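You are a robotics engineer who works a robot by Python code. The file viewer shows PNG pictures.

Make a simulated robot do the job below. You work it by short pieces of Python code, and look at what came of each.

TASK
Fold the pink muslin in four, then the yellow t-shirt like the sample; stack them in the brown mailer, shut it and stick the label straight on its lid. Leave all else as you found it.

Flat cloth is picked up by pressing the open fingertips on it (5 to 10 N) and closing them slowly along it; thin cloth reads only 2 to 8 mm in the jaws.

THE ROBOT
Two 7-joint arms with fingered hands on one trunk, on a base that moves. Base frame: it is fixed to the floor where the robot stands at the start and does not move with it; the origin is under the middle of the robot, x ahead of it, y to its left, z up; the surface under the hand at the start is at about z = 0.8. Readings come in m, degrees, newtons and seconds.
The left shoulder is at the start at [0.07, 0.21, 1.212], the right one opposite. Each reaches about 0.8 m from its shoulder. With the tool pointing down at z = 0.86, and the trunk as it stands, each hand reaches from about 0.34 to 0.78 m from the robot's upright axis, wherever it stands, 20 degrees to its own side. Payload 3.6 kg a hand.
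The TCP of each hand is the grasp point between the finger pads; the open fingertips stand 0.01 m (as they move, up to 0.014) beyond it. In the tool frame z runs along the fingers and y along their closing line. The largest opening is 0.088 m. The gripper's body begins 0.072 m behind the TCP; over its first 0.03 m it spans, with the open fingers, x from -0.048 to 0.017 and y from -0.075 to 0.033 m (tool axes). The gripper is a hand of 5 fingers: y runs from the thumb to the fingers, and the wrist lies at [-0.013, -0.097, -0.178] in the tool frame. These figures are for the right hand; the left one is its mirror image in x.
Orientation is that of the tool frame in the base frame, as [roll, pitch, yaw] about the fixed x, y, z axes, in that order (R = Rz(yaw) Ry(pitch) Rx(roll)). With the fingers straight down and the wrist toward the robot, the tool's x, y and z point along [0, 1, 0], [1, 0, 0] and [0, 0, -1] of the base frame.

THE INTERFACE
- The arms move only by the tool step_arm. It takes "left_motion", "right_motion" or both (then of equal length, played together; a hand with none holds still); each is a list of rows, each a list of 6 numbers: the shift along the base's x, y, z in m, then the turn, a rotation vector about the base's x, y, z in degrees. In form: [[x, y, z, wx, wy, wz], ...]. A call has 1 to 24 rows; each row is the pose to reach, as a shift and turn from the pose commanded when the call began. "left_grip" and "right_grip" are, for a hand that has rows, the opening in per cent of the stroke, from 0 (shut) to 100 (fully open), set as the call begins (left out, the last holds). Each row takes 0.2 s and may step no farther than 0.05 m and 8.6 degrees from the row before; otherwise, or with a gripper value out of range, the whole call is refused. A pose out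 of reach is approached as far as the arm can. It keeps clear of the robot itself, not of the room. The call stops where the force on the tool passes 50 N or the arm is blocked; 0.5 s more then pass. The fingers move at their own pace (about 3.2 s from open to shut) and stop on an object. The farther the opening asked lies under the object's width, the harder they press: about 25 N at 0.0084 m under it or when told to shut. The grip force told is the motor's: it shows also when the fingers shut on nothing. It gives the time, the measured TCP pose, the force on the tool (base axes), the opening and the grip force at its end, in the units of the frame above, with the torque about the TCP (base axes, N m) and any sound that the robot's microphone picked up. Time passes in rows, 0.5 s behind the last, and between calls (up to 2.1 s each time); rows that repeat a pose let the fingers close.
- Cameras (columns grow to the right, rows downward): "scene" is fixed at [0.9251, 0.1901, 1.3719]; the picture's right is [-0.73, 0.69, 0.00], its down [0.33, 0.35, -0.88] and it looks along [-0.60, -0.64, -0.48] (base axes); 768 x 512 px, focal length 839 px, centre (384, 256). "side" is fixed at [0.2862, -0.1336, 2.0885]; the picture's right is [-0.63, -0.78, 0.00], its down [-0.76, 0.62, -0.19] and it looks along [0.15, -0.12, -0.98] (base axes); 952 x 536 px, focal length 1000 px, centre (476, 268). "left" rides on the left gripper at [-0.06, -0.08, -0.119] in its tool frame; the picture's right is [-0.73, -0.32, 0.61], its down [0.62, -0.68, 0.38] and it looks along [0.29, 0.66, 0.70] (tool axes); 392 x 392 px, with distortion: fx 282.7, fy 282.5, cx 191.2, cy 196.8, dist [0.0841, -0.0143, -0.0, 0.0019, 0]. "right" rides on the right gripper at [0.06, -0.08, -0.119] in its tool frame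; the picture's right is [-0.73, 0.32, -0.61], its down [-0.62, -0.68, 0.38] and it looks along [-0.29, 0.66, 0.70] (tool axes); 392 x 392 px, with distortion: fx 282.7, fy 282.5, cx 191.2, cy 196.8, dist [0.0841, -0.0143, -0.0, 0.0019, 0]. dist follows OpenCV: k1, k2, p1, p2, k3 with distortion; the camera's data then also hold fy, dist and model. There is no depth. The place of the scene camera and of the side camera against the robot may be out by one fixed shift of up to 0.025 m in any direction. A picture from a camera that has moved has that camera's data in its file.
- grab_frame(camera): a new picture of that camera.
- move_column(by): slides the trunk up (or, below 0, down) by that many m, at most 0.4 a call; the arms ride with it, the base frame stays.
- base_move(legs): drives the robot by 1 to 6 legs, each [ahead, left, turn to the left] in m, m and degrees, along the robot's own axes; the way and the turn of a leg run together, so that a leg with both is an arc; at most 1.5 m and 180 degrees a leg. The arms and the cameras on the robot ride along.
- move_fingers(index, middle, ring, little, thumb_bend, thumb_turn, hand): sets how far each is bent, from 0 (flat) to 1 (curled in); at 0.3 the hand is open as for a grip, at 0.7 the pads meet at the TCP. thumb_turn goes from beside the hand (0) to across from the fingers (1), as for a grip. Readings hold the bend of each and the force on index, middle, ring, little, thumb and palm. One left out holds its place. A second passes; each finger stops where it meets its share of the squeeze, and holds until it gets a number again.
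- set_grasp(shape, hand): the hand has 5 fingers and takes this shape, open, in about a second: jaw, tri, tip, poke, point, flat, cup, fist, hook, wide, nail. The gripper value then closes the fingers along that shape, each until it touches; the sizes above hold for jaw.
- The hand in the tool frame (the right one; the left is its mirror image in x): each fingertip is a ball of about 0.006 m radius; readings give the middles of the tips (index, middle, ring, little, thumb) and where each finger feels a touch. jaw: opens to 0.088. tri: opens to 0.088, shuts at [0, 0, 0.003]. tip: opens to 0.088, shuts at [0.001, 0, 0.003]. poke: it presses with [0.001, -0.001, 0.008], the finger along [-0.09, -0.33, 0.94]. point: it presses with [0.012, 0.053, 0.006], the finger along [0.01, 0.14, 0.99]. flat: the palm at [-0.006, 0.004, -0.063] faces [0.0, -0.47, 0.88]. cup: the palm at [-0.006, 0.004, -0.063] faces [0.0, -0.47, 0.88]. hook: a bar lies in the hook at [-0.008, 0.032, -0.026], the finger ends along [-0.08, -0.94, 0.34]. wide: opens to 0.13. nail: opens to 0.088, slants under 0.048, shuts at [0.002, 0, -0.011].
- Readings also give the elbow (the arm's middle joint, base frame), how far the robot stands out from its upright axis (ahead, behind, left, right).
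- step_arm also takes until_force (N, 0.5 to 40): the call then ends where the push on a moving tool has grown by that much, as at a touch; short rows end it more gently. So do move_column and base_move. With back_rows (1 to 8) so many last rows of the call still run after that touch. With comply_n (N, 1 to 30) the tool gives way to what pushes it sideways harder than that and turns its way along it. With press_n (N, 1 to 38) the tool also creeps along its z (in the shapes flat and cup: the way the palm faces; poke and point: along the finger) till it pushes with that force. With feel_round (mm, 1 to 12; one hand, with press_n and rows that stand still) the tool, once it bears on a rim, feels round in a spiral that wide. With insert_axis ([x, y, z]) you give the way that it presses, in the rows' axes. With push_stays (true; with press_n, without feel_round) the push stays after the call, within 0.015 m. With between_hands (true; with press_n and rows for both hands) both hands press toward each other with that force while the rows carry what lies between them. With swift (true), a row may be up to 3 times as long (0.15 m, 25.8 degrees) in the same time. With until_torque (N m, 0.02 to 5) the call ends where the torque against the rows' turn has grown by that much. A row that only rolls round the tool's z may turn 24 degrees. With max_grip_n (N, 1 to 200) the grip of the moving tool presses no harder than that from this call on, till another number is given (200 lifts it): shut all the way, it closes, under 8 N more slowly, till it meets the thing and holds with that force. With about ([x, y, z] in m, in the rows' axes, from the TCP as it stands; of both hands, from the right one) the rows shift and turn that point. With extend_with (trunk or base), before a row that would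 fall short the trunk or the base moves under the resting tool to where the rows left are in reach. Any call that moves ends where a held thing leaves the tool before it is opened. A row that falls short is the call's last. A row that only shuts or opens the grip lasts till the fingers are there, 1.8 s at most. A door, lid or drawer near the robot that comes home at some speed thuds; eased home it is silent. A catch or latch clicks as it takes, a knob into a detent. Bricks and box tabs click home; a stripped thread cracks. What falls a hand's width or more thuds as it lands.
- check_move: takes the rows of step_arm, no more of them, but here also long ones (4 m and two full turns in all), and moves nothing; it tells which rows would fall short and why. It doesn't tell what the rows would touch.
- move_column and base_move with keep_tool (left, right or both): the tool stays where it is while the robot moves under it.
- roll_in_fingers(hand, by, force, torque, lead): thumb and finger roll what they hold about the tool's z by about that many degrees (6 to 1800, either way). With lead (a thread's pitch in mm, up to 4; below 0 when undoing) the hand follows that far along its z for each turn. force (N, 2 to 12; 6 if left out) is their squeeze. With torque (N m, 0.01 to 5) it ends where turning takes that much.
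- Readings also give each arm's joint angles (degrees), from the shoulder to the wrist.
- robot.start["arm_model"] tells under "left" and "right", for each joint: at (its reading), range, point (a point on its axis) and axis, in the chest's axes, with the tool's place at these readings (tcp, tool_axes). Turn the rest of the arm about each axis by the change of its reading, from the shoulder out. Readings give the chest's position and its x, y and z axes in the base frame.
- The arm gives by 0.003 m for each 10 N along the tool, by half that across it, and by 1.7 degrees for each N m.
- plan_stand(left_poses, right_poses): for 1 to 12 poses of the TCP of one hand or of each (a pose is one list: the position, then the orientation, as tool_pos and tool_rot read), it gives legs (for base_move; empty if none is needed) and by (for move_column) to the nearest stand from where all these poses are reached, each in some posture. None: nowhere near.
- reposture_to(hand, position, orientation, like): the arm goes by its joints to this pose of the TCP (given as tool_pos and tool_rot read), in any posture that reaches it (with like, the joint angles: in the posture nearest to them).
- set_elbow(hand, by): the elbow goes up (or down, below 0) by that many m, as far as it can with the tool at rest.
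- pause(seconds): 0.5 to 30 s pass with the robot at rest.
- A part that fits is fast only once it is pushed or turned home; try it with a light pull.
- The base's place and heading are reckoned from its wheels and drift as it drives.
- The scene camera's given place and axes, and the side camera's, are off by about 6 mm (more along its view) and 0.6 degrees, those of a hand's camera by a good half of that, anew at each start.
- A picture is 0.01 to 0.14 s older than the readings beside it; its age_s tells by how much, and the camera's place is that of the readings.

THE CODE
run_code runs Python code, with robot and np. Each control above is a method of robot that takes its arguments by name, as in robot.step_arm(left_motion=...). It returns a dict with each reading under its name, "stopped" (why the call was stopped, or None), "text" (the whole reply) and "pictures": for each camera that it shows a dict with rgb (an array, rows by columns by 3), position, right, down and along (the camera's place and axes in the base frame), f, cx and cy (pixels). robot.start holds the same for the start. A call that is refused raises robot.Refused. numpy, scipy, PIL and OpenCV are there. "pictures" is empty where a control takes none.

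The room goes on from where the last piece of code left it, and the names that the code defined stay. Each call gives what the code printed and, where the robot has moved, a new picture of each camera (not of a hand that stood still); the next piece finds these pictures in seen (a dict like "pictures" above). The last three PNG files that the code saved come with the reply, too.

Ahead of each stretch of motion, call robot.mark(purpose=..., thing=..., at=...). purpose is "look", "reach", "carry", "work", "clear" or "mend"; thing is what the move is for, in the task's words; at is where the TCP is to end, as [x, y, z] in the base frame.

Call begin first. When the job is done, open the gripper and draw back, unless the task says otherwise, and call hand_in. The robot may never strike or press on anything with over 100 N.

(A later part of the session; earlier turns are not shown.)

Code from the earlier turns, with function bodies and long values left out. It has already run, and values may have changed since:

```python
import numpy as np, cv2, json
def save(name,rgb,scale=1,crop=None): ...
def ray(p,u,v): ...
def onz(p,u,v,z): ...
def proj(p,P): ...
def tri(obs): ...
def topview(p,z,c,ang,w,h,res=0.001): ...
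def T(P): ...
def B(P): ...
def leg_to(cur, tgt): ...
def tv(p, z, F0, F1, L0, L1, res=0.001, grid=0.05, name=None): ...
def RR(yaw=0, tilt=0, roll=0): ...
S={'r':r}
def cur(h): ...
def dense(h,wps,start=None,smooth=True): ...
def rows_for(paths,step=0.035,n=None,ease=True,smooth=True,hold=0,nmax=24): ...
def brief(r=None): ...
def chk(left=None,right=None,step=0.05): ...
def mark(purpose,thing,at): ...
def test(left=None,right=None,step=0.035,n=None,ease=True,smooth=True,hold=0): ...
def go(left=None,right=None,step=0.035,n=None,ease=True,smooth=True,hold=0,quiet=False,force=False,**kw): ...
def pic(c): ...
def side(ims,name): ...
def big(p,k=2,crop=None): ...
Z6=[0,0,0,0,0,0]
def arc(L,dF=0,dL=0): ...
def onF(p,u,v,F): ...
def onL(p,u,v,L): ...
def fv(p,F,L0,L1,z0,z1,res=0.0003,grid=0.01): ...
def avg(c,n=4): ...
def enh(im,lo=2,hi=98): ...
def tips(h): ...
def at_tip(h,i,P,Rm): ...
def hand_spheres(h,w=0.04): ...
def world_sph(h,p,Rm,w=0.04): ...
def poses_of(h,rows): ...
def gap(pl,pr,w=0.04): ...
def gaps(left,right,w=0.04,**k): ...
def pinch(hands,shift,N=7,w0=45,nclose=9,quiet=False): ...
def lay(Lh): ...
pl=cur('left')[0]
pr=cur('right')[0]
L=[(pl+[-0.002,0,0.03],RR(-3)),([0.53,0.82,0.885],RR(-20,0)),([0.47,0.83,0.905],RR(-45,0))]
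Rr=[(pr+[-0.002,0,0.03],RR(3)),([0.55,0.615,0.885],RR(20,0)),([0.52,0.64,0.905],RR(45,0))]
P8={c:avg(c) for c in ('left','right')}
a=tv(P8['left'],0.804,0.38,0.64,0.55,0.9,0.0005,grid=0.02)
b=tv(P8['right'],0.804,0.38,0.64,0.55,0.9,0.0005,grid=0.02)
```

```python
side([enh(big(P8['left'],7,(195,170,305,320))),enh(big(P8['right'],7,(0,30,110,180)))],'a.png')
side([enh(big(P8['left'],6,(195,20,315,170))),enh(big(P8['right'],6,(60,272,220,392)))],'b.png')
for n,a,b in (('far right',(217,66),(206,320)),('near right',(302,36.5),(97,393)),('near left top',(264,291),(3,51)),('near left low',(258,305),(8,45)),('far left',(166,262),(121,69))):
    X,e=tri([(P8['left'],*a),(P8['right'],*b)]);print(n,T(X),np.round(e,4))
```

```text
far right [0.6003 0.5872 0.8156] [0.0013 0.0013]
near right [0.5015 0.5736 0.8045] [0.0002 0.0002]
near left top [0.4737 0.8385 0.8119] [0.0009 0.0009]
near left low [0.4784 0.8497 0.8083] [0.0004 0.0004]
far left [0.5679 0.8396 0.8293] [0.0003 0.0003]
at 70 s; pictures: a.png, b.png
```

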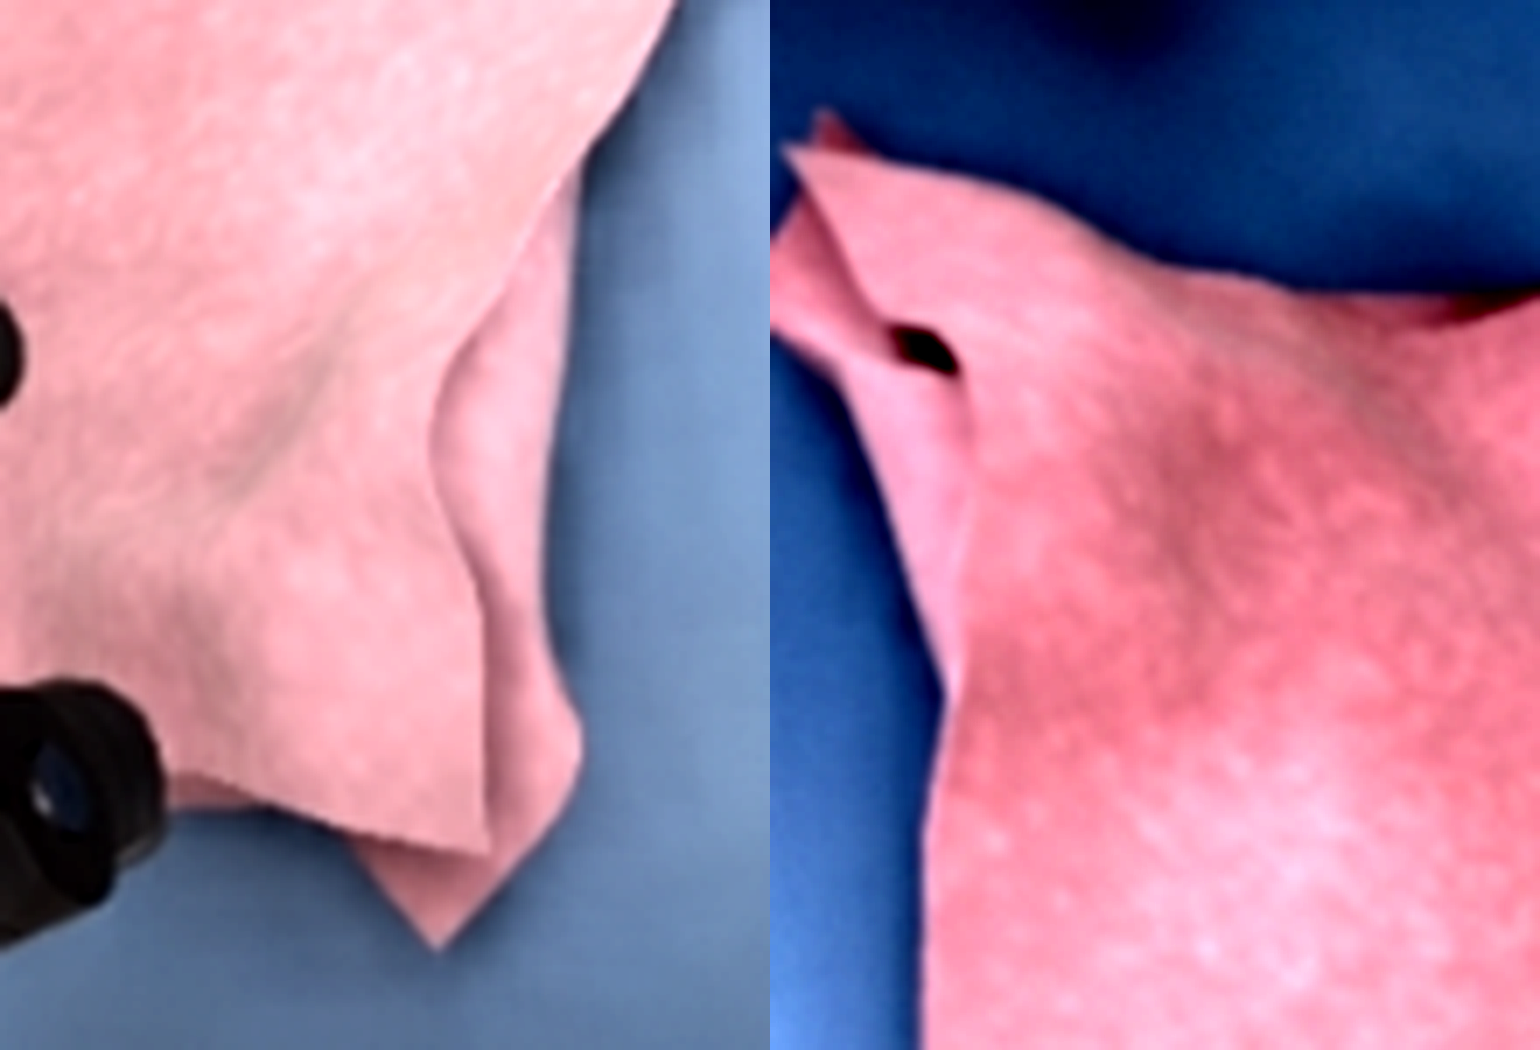

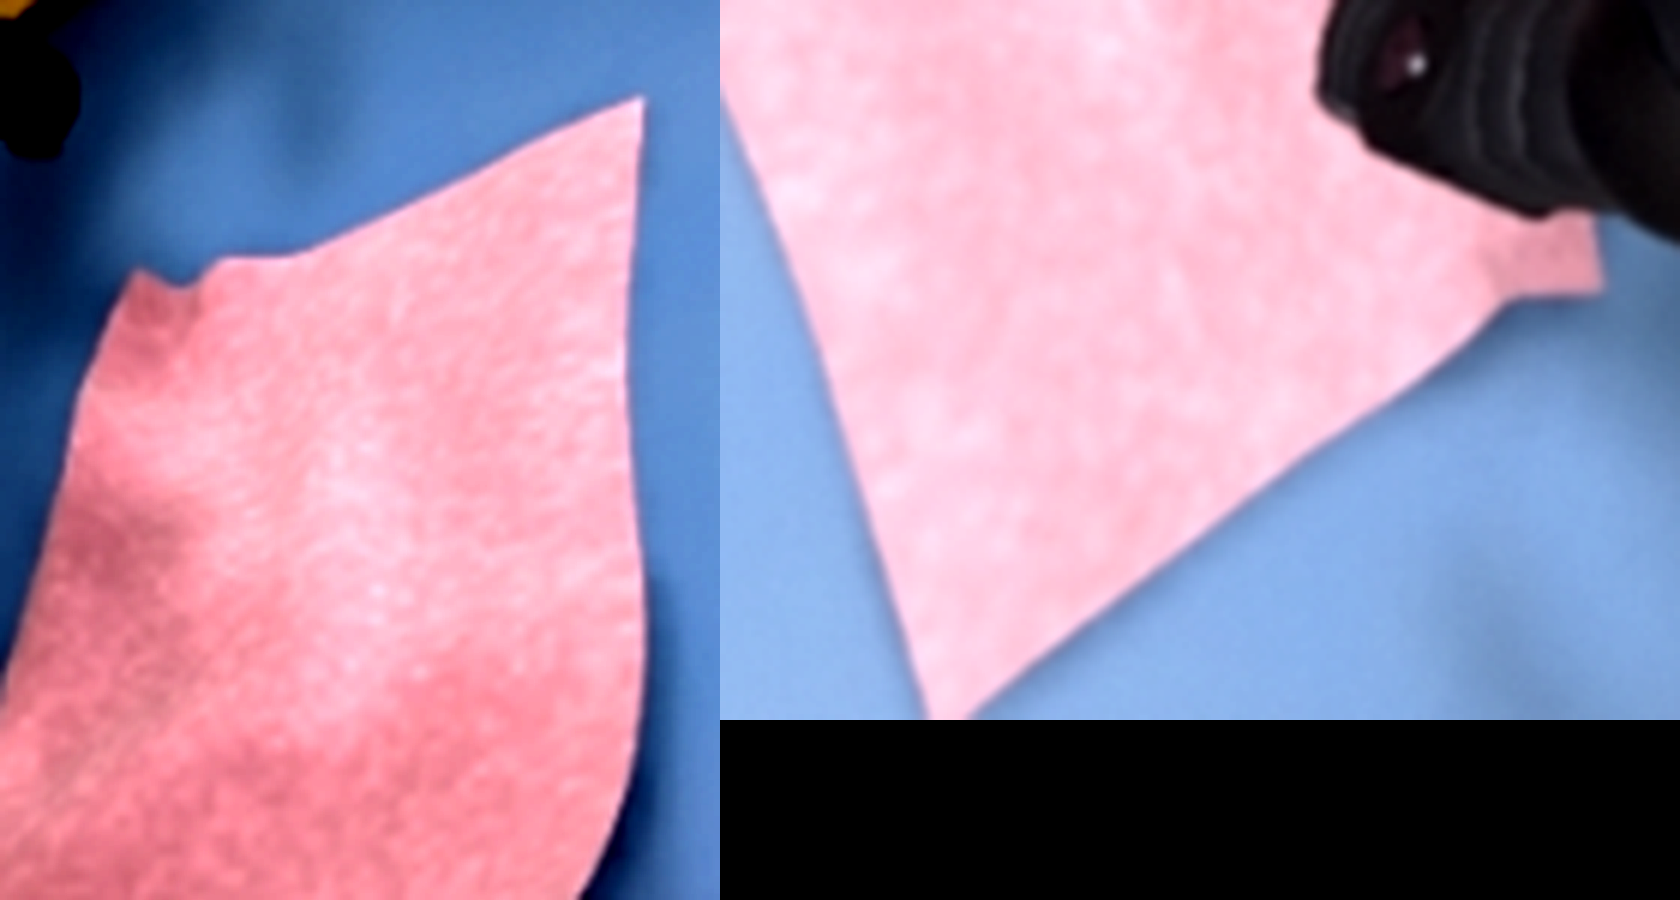

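```python
mark('mend','pink muslin',[0.585,0.714,0.816])
L=[([0.54,0.824,0.89],RR(-15)),([0.572,0.818,0.855],RR(0))]
Rr=[([0.565,0.618,0.89],RR(15)),([0.594,0.609,0.85],RR(0))]
print(gaps(L,Rr,step=0.04))
go(left=L,right=Rr,step=0.04,left_grip=40,right_grip=32)
P9={c:avg(c) for c in ('left','right')}
side([enh(big(P9['left'])),enh(big(P9['right']))],'a.png')
a=tv(P9['left'],0.822,0.5,0.66,0.72,0.9,0.0003,grid=0.02);b=tv(P9['right'],0.814,0.5,0.66,0.54,0.72,0.0003,grid=0.02)
side([a,b],'b.png')
```

```text
[0.131, 0.138, 0.132, 0.109, 0.087, 0.066, 0.047, 0.038]
t 71.7 stopped None base [-0.0096  0.6591] 0.7686314859195349 chest z 1.2143
left [0.572  0.8177 0.8548] yaw 0.3 tilt 0.0 roll -0.2 F [ 0.  -0.3  0.7] w 0.0355 g 0.0 ff [0.0, 0.1, 0.0, 0.0, 0.0, 0.0] q [65.3, 39.5, -88.5, 93.8, 34.3, -59.5, 69.6]
right [0.5939 0.6085 0.8498] yaw -0.1 tilt -0.3 roll 0.3 F [-0.3 -0.5  0.5] w 0.0282 g 0.0 ff [0.0, 0.0, 0.1, 0.0, 0.1, 0.1] q [84.6, 19.5, -117.0, 82.2, 45.0, -52.1, 90.2]
["left joints allow a turn about the tool's z of: [40.0, -100.0]", "right joints allow a turn about the tool's z of: [80.0, -40.0]"]
at 72 s; pictures: scene, right, left, side, a.png, b.png
```

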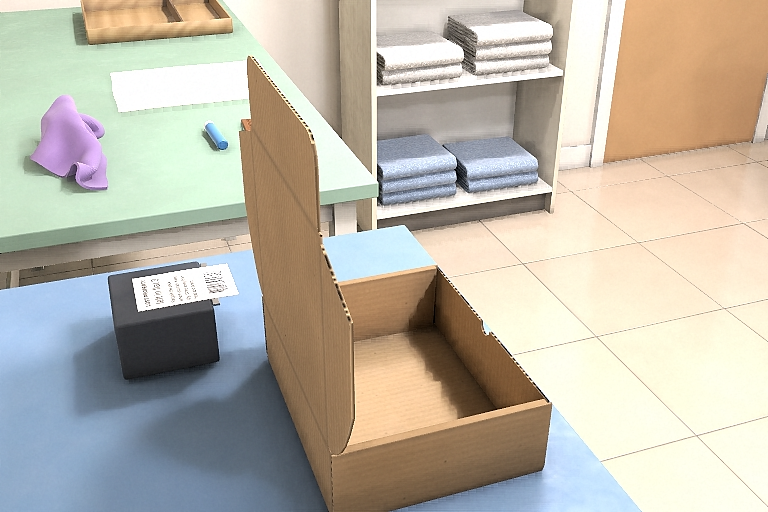

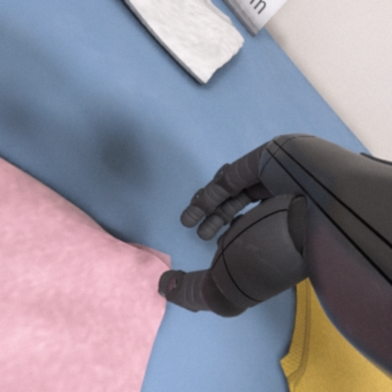

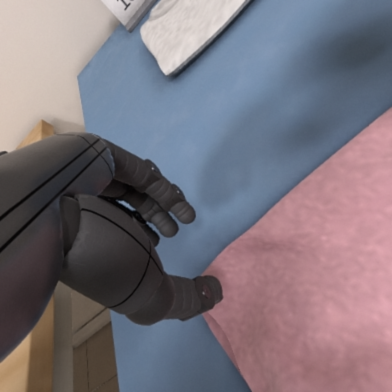

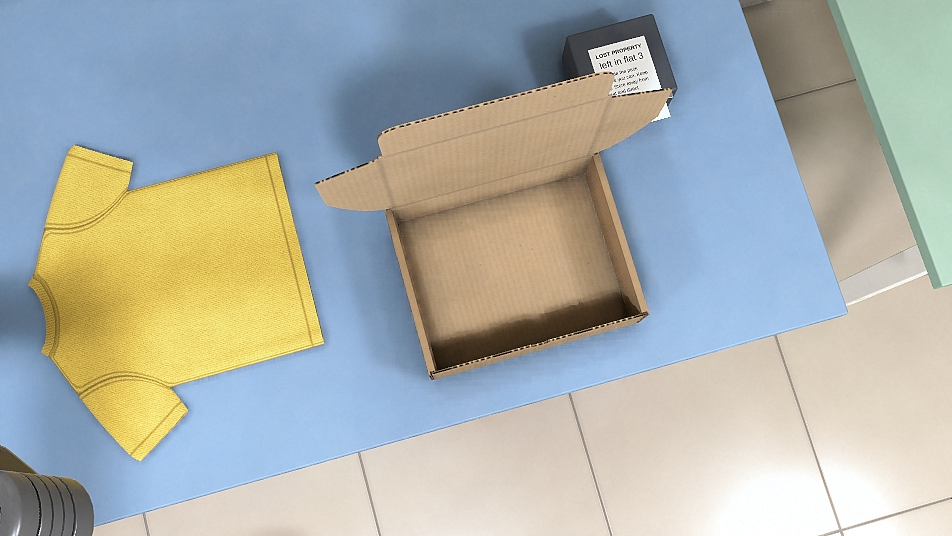

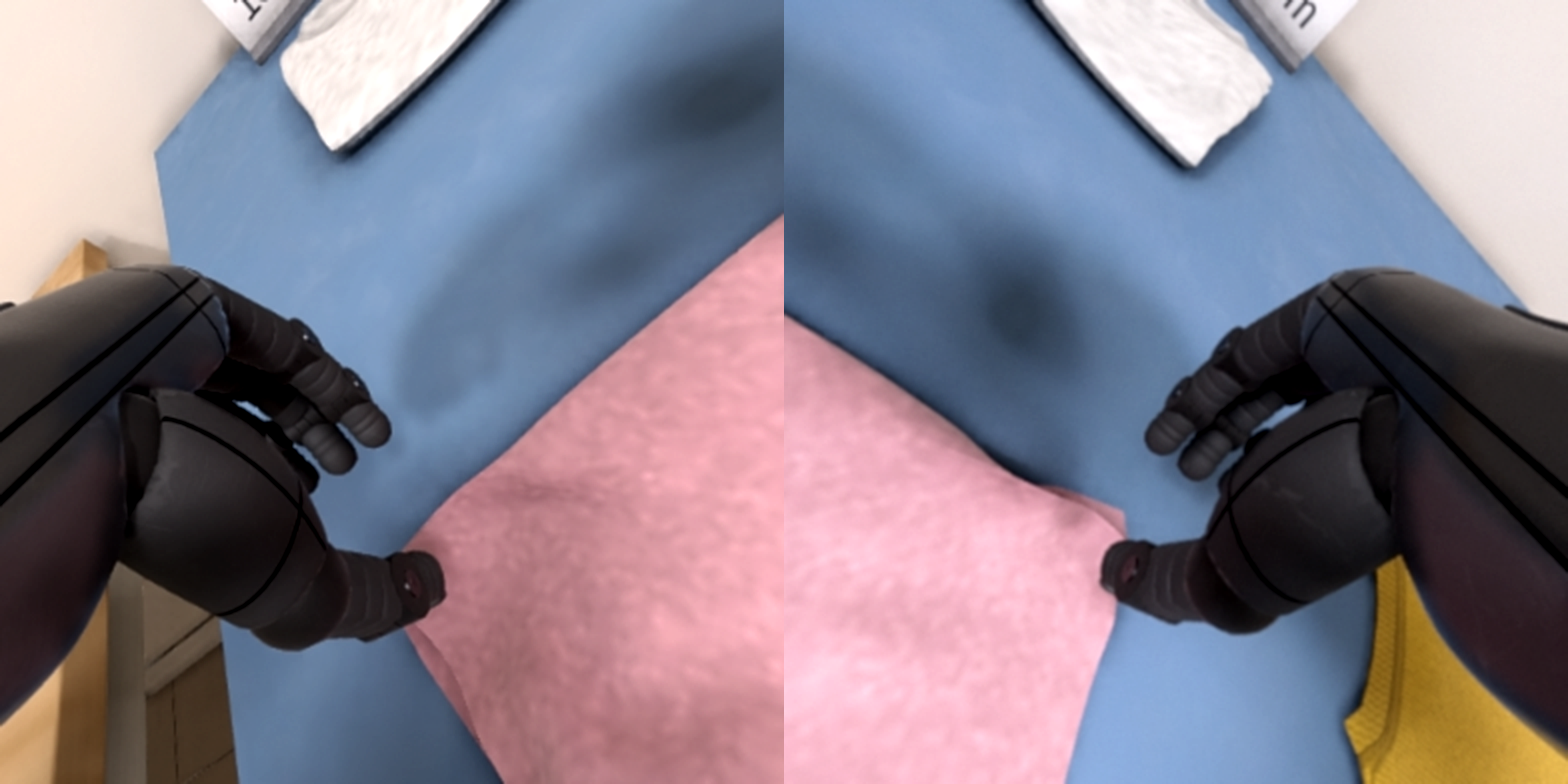

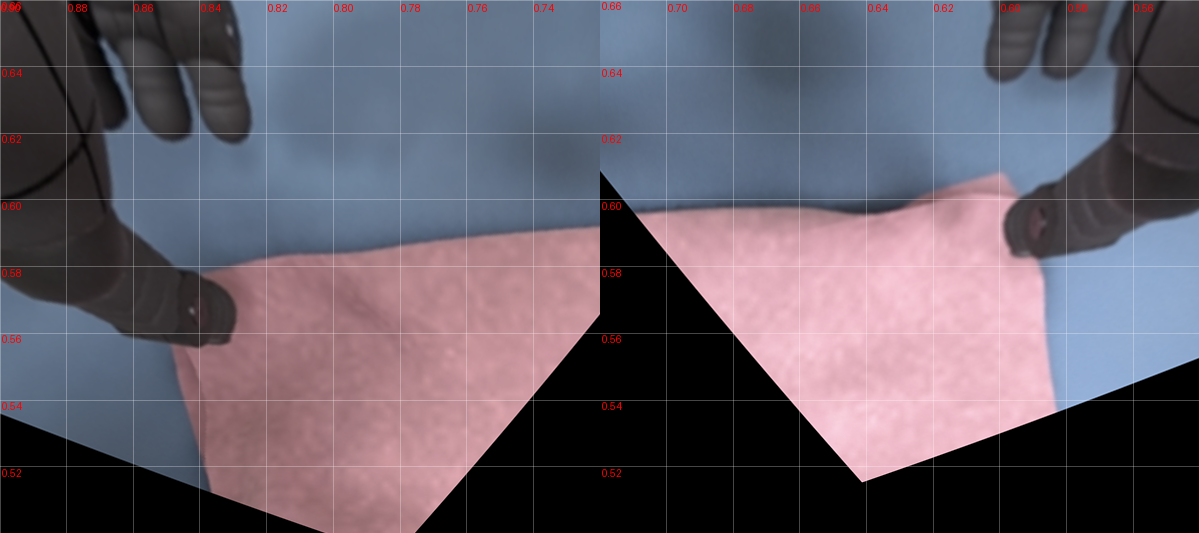

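```python
go(left=[([0.571,0.822,0.8155],RR())],right=[([0.595,0.611,0.8135],RR())],n=4,quiet=True)
S['r']=robot.step_arm(left_motion=[Z6]*7,right_motion=[Z6]*7,left_grip=0,right_grip=0);brief()
L=[([0.555,0.822,0.865],RR(0,3)),([0.51,0.818,0.94],RR(0,10)),([0.465,0.812,1.0],RR(0,18))]
Rr=[([0.572,0.610,0.865],RR(0,3)),([0.517,0.606,0.94],RR(0,10)),([0.465,0.600,1.0],RR(0,18))]
P9={c:pic(c) for c in ('left','right')}
side([enh(big(P9['left'])),enh(big(P9['right']))],'a.png')
print(test(left=L,right=Rr,step=0.028)[1:])
for F,z,t in ((0.48,0.995,12),(0.49,0.995,8),(0.47,0.995,8),(0.45,0.995,25)):
    print(F,z,t,test(left=L[:2]+[([F,0.812,z],RR(0,t))],right=Rr[:2]+[([F,0.60,z],RR(0,t))],step=0.028)[1:])
```

```text
t 76.5 stopped None base [-0.0096  0.6591] 0.7686314859195349 chest z 1.2122
left [0.5705 0.8218 0.8156] yaw -0.2 tilt -0.1 roll -0.2 F [-0.5 -0.9  1.3] w 0.0 g 25.3 ff [0.1, 0.1, 0.0, 0.0, 0.1, 0.0] q [61.5, 38.2, -89.0, 89.3, 31.0, -55.0, 69.8]
right [0.5946 0.6115 0.8141] yaw -0.0 tilt 0.2 roll 0.0 F [-0.6 -0.2  1.9] w 0.0 g 24.9 ff [0.0, 0.2, 0.1, 0.0, 0.0, 0.1] q [80.8, 16.8, -118.7, 77.1, 41.8, -49.4, 92.4]
["left joints allow a turn about the tool's z of: [30.0, -100.0]", "right joints allow a turn about the tool's z of: [70.0, -40.0]"]
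(True, ['every row is in reach'])
0.48 0.995 12 (True, ['every row is in reach'])
0.49 0.995 8 (True, ['every row is in reach'])
0.47 0.995 8 (True, ['every row is in reach'])
0.45 0.995 25 (True, ['every row is in reach'])
at 77 s; pictures: scene, right, left, side, a.png
```

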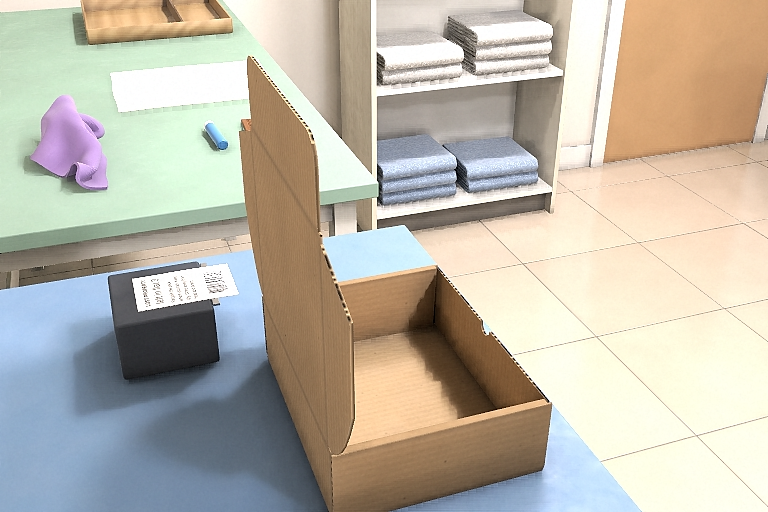

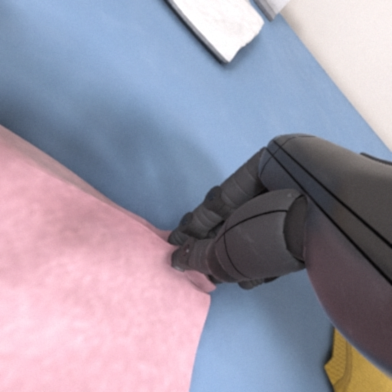

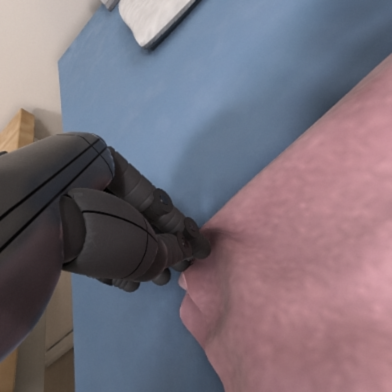

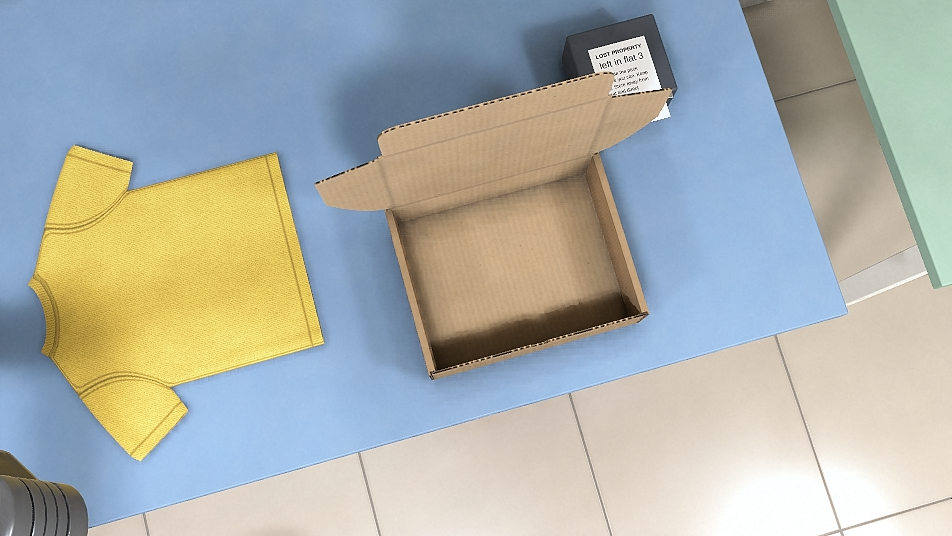

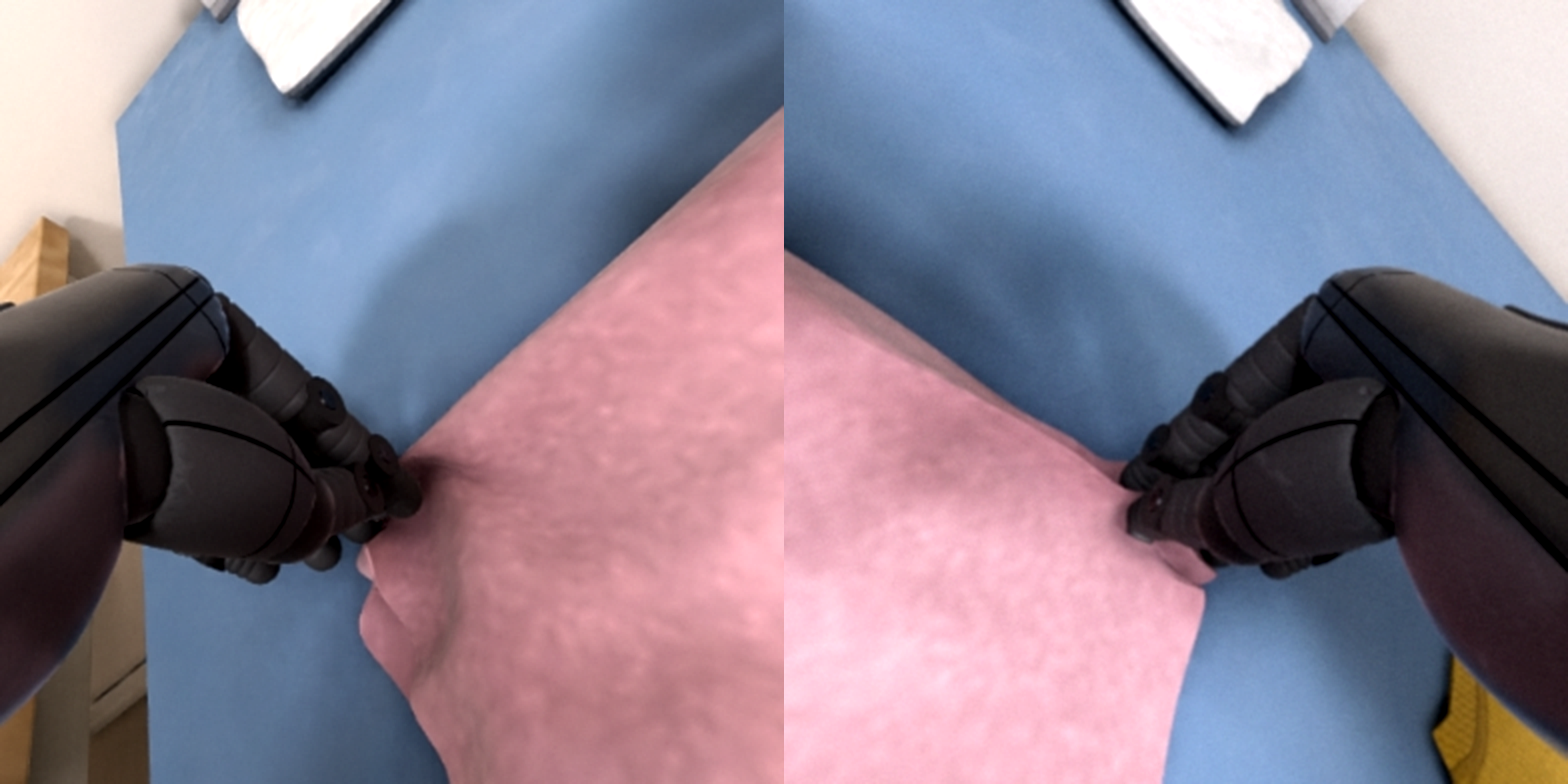

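```python
L=[([0.555,0.822,0.865],RR(0,3)),([0.51,0.818,0.94],RR(0,8)),([0.46,0.812,1.0],RR(0,12))]
Rr=[([0.572,0.610,0.865],RR(0,3)),([0.517,0.606,0.94],RR(0,8)),([0.46,0.600,1.0],RR(0,12))]
go(left=L,right=Rr,step=0.028)
P9={c:avg(c) for c in ('left','right')}
side([enh(big(P9['left'])),enh(big(P9['right']))],'a.png')
```

```text
t 79.2 stopped None base [-0.0096  0.6591] 0.7686314859195349 chest z 1.213
left [0.4604 0.8124 1.0001] yaw 0.3 tilt 11.9 roll 0.2 F [ 1.6 -0.6  1.5] w 0.0 g 3.1 ff [0.1, 0.0, 0.1, 0.0, 0.0, 0.1] q [83.3, 54.2, -96.0, 136.4, 29.6, -81.3, 88.7]
right [0.4605 0.5995 0.9993] yaw 0.3 tilt 12.1 roll -0.1 F [-0.1 -0.3  0.8] w 0.0 g 24.8 ff [0.0, 0.0, 0.0, 0.1, 0.1, 0.0] q [110.8, 28.1, -123.8, 131.5, 38.7, -77.2, 118.0]
["left joints allow a turn about the tool's z of: [240.0, 0.0]", "right joints allow a turn about the tool's z of: [90.0, -70.0]"]
at 80 s; pictures: scene, right, left, side, a.png
```

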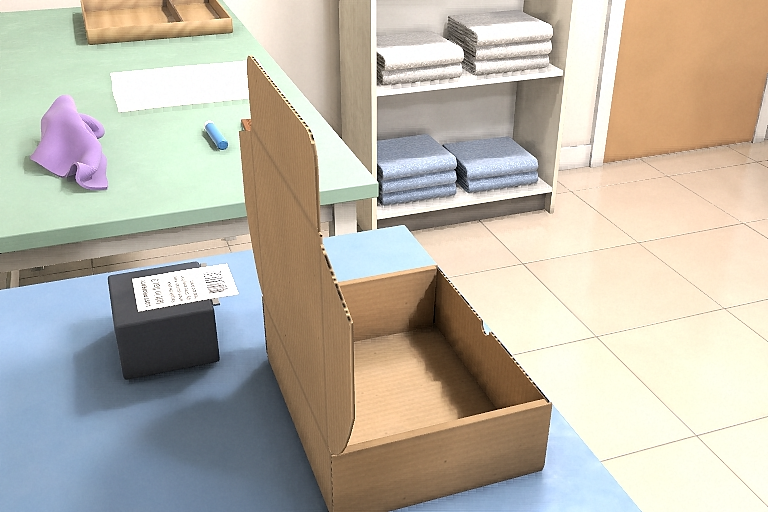

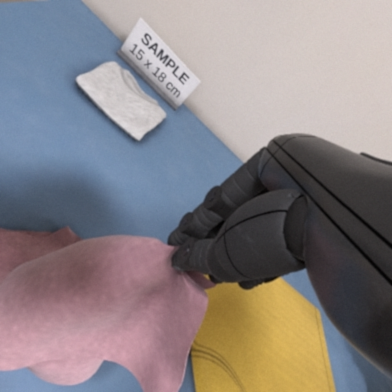

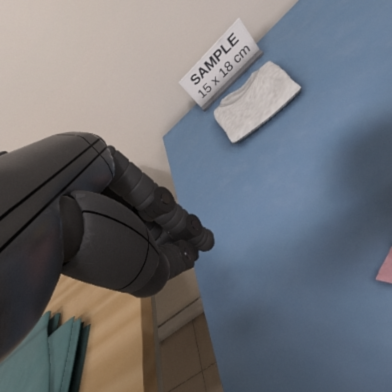

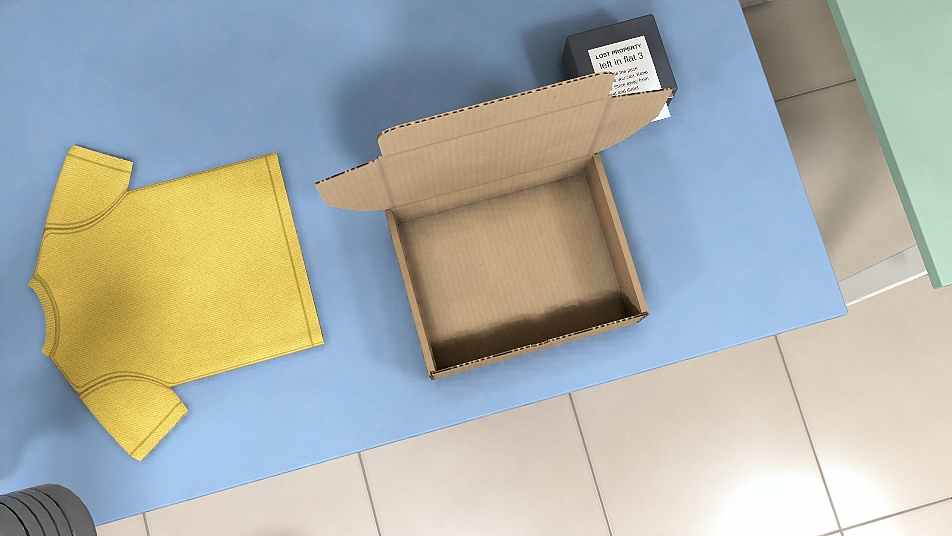

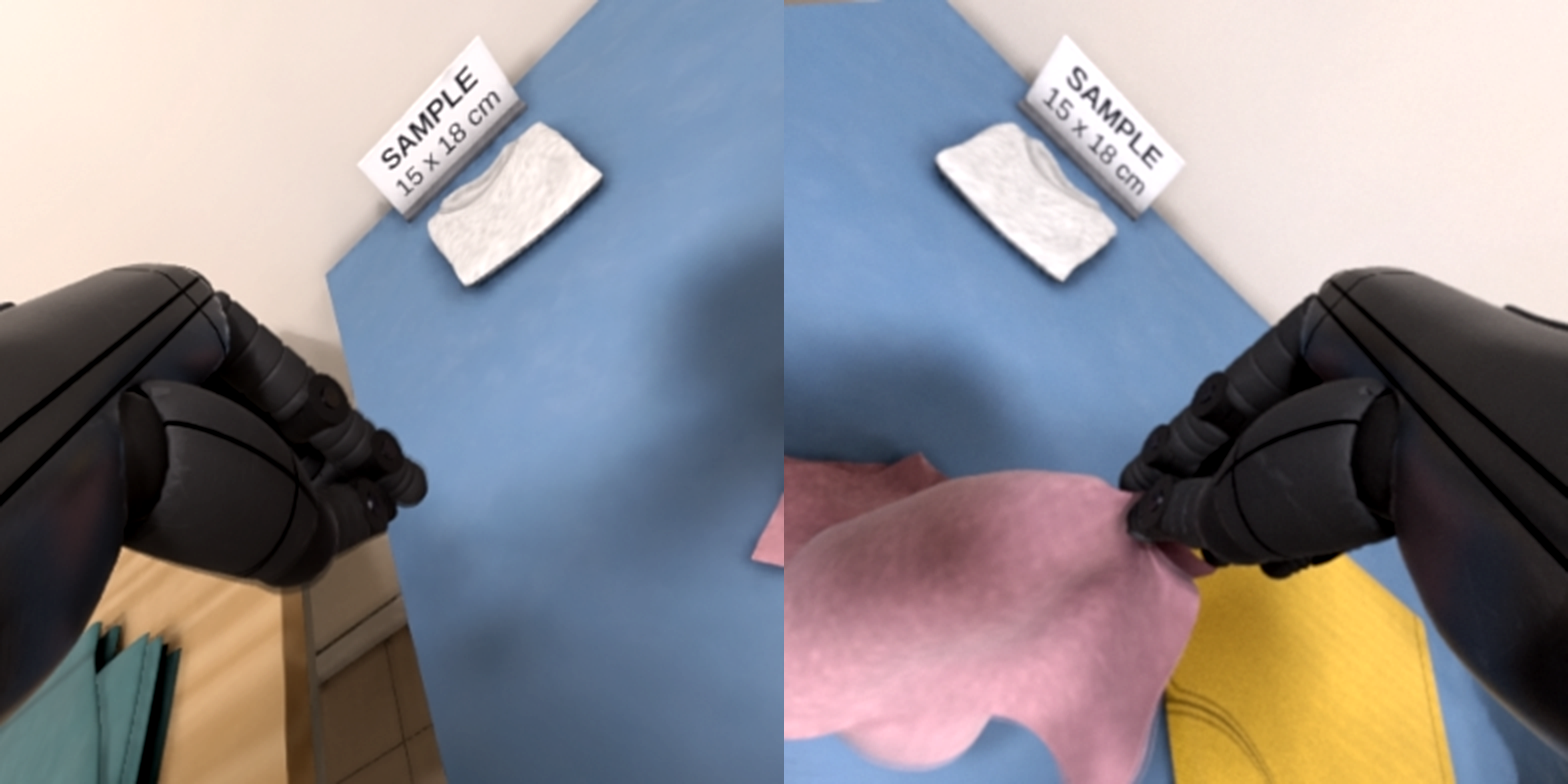

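```python
mark('mend','pink muslin',[0.47,0.83,0.91])
L=[([0.47,0.845,0.96],RR(-30,12)),([0.47,0.85,0.915],RR(-62,15))]
go(left=L,step=0.045,left_grip=40)
P9={c:avg(c) for c in ('left','right')}
side([enh(big(P9['left'],3))],'a.png')
a=tv(P9['left'],0.804,0.36,0.66,0.5,0.85,0.0005,grid=0.02);b=tv(P9['right'],0.804,0.36,0.66,0.5,0.85,0.0005,grid=0.02)
side([a,b],'b.png')
```

```text
t 82.9 stopped None base [-0.0096  0.6591] 0.7686314859195349 chest z 1.2121
left [0.4697 0.8502 0.9144] yaw -62.1 tilt 15.1 roll -0.2 F [ 0.6 -0.1  1. ] w 0.0355 g 0.0 ff [0.0, 0.1, 0.0, 0.0, 0.0, 0.0] q [81.7, 66.3, -108.0, 108.1, 120.3, -21.4, -51.5]
right [0.4603 0.6    0.9995] yaw 0.3 tilt 12.1 roll -0.1 F [-0.1 -0.2  0.8] w 0.0 g 24.5 ff [0.0, 0.0, 0.0, 0.0, 0.0, 0.1] q [110.9, 28.1, -123.7, 131.5, 38.9, -77.2, 117.9]
["left joints allow a turn about the tool's z of: [150.0, 0.0]"]
at 83 s; pictures: scene, left, side, a.png, b.png
```

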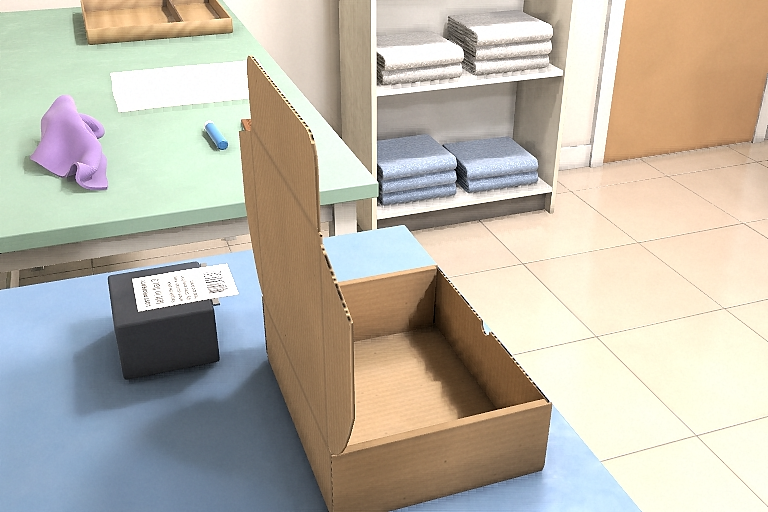

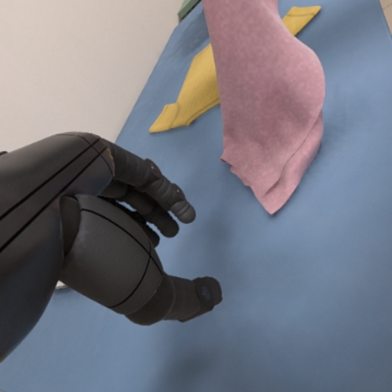

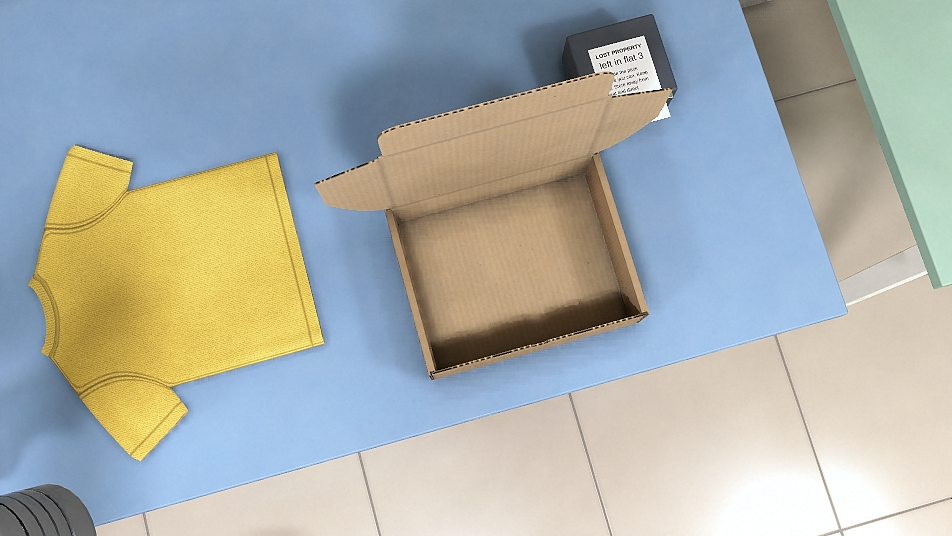

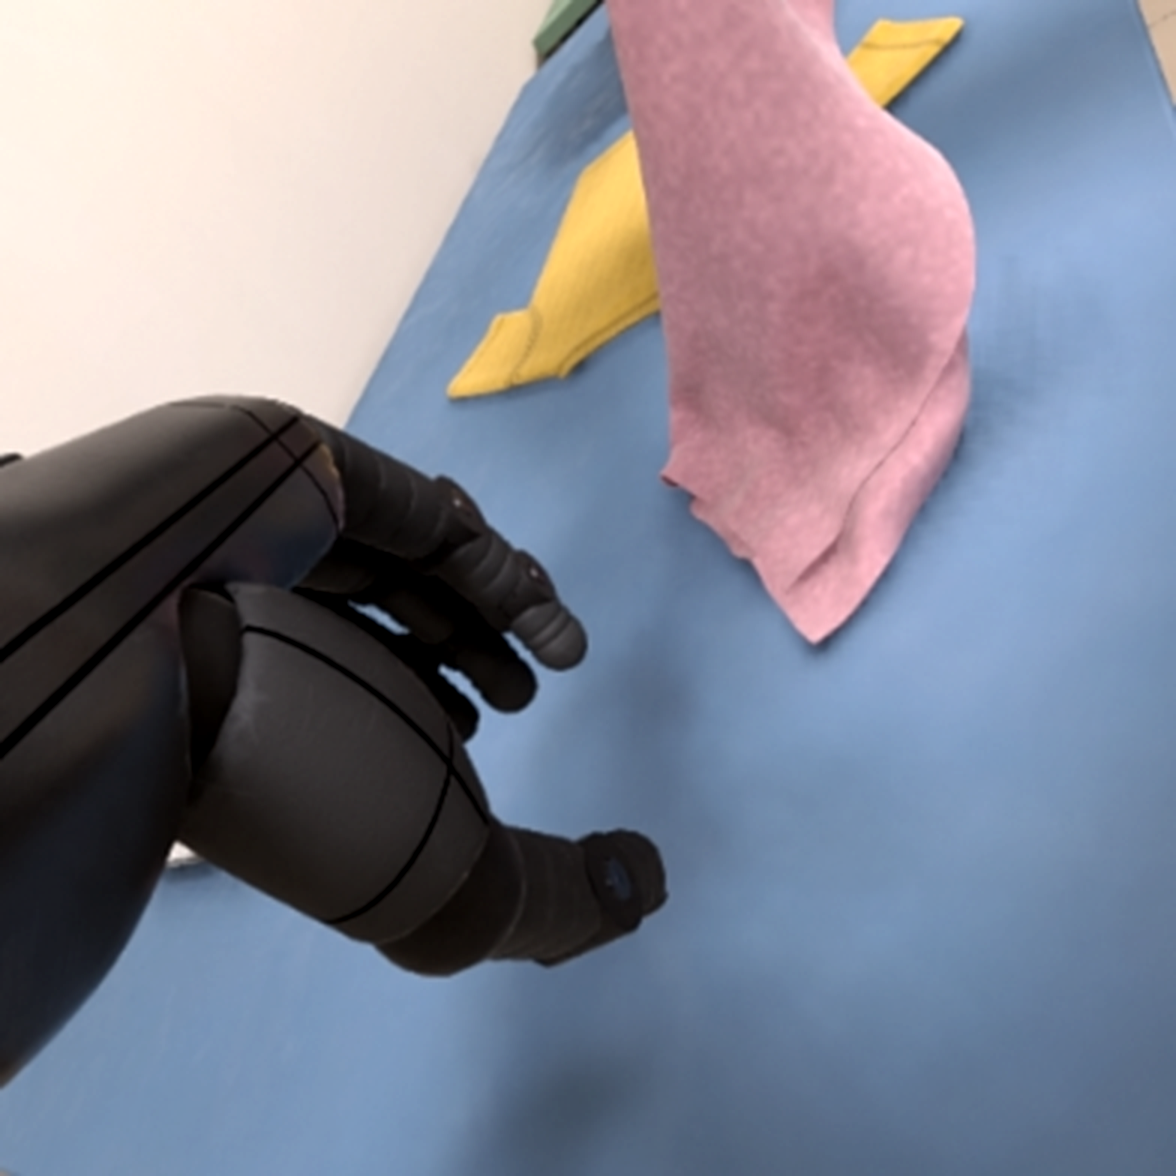

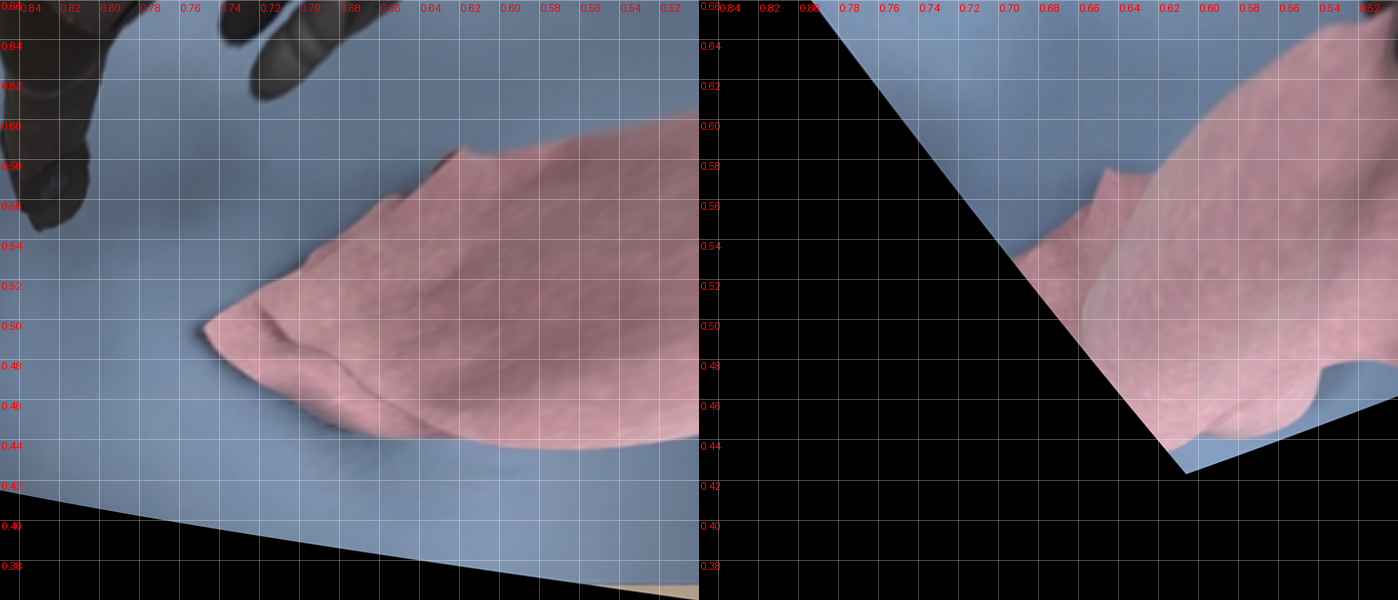

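```python
mark('mend','pink muslin',[0.67,0.555,0.83])
Rr=[([0.49,0.58,0.985],RR(0,10)),([0.56,0.562,0.945],RR(0,6)),([0.625,0.556,0.882],RR(0,2)),([0.672,0.555,0.828],RR(0,0))]
go(right=Rr,step=0.022)
P9={c:avg(c) for c in ('left','right')}
side([enh(big(P9['left'],3))],'a.png')
a=tv(P9['left'],0.804,0.4,0.72,0.48,0.83,0.0005,grid=0.02);b=tv(P9['right'],0.804,0.4,0.72,0.48,0.83,0.0005,grid=0.02)
side([a,b],'b.png')
```

```text
t 86.6 stopped None base [-0.0096  0.6591] 0.7686314859195349 chest z 1.2126
left [0.4696 0.8503 0.9145] yaw -62.0 tilt 15.1 roll -0.1 F [0.4 0.2 0.5] w 0.0355 g 0.1 ff [0.0, 0.0, 0.0, 0.0, 0.0, 0.0] q [83.0, 66.2, -109.6, 108.3, 121.0, -20.8, -51.9]
right [0.6724 0.5549 0.8277] yaw 0.1 tilt 0.1 roll 0.1 F [-0.9 -0.4  0.4] w 0.0 g 25.0 ff [0.0, 0.1, 0.1, 0.0, 0.0, 0.0] q [81.9, 15.0, -121.1, 56.3, 60.6, -35.8, 70.5]
["right joints allow a turn about the tool's z of: [50.0, -20.0]"]
at 87 s; pictures: scene, right, side, a.png, b.png
```

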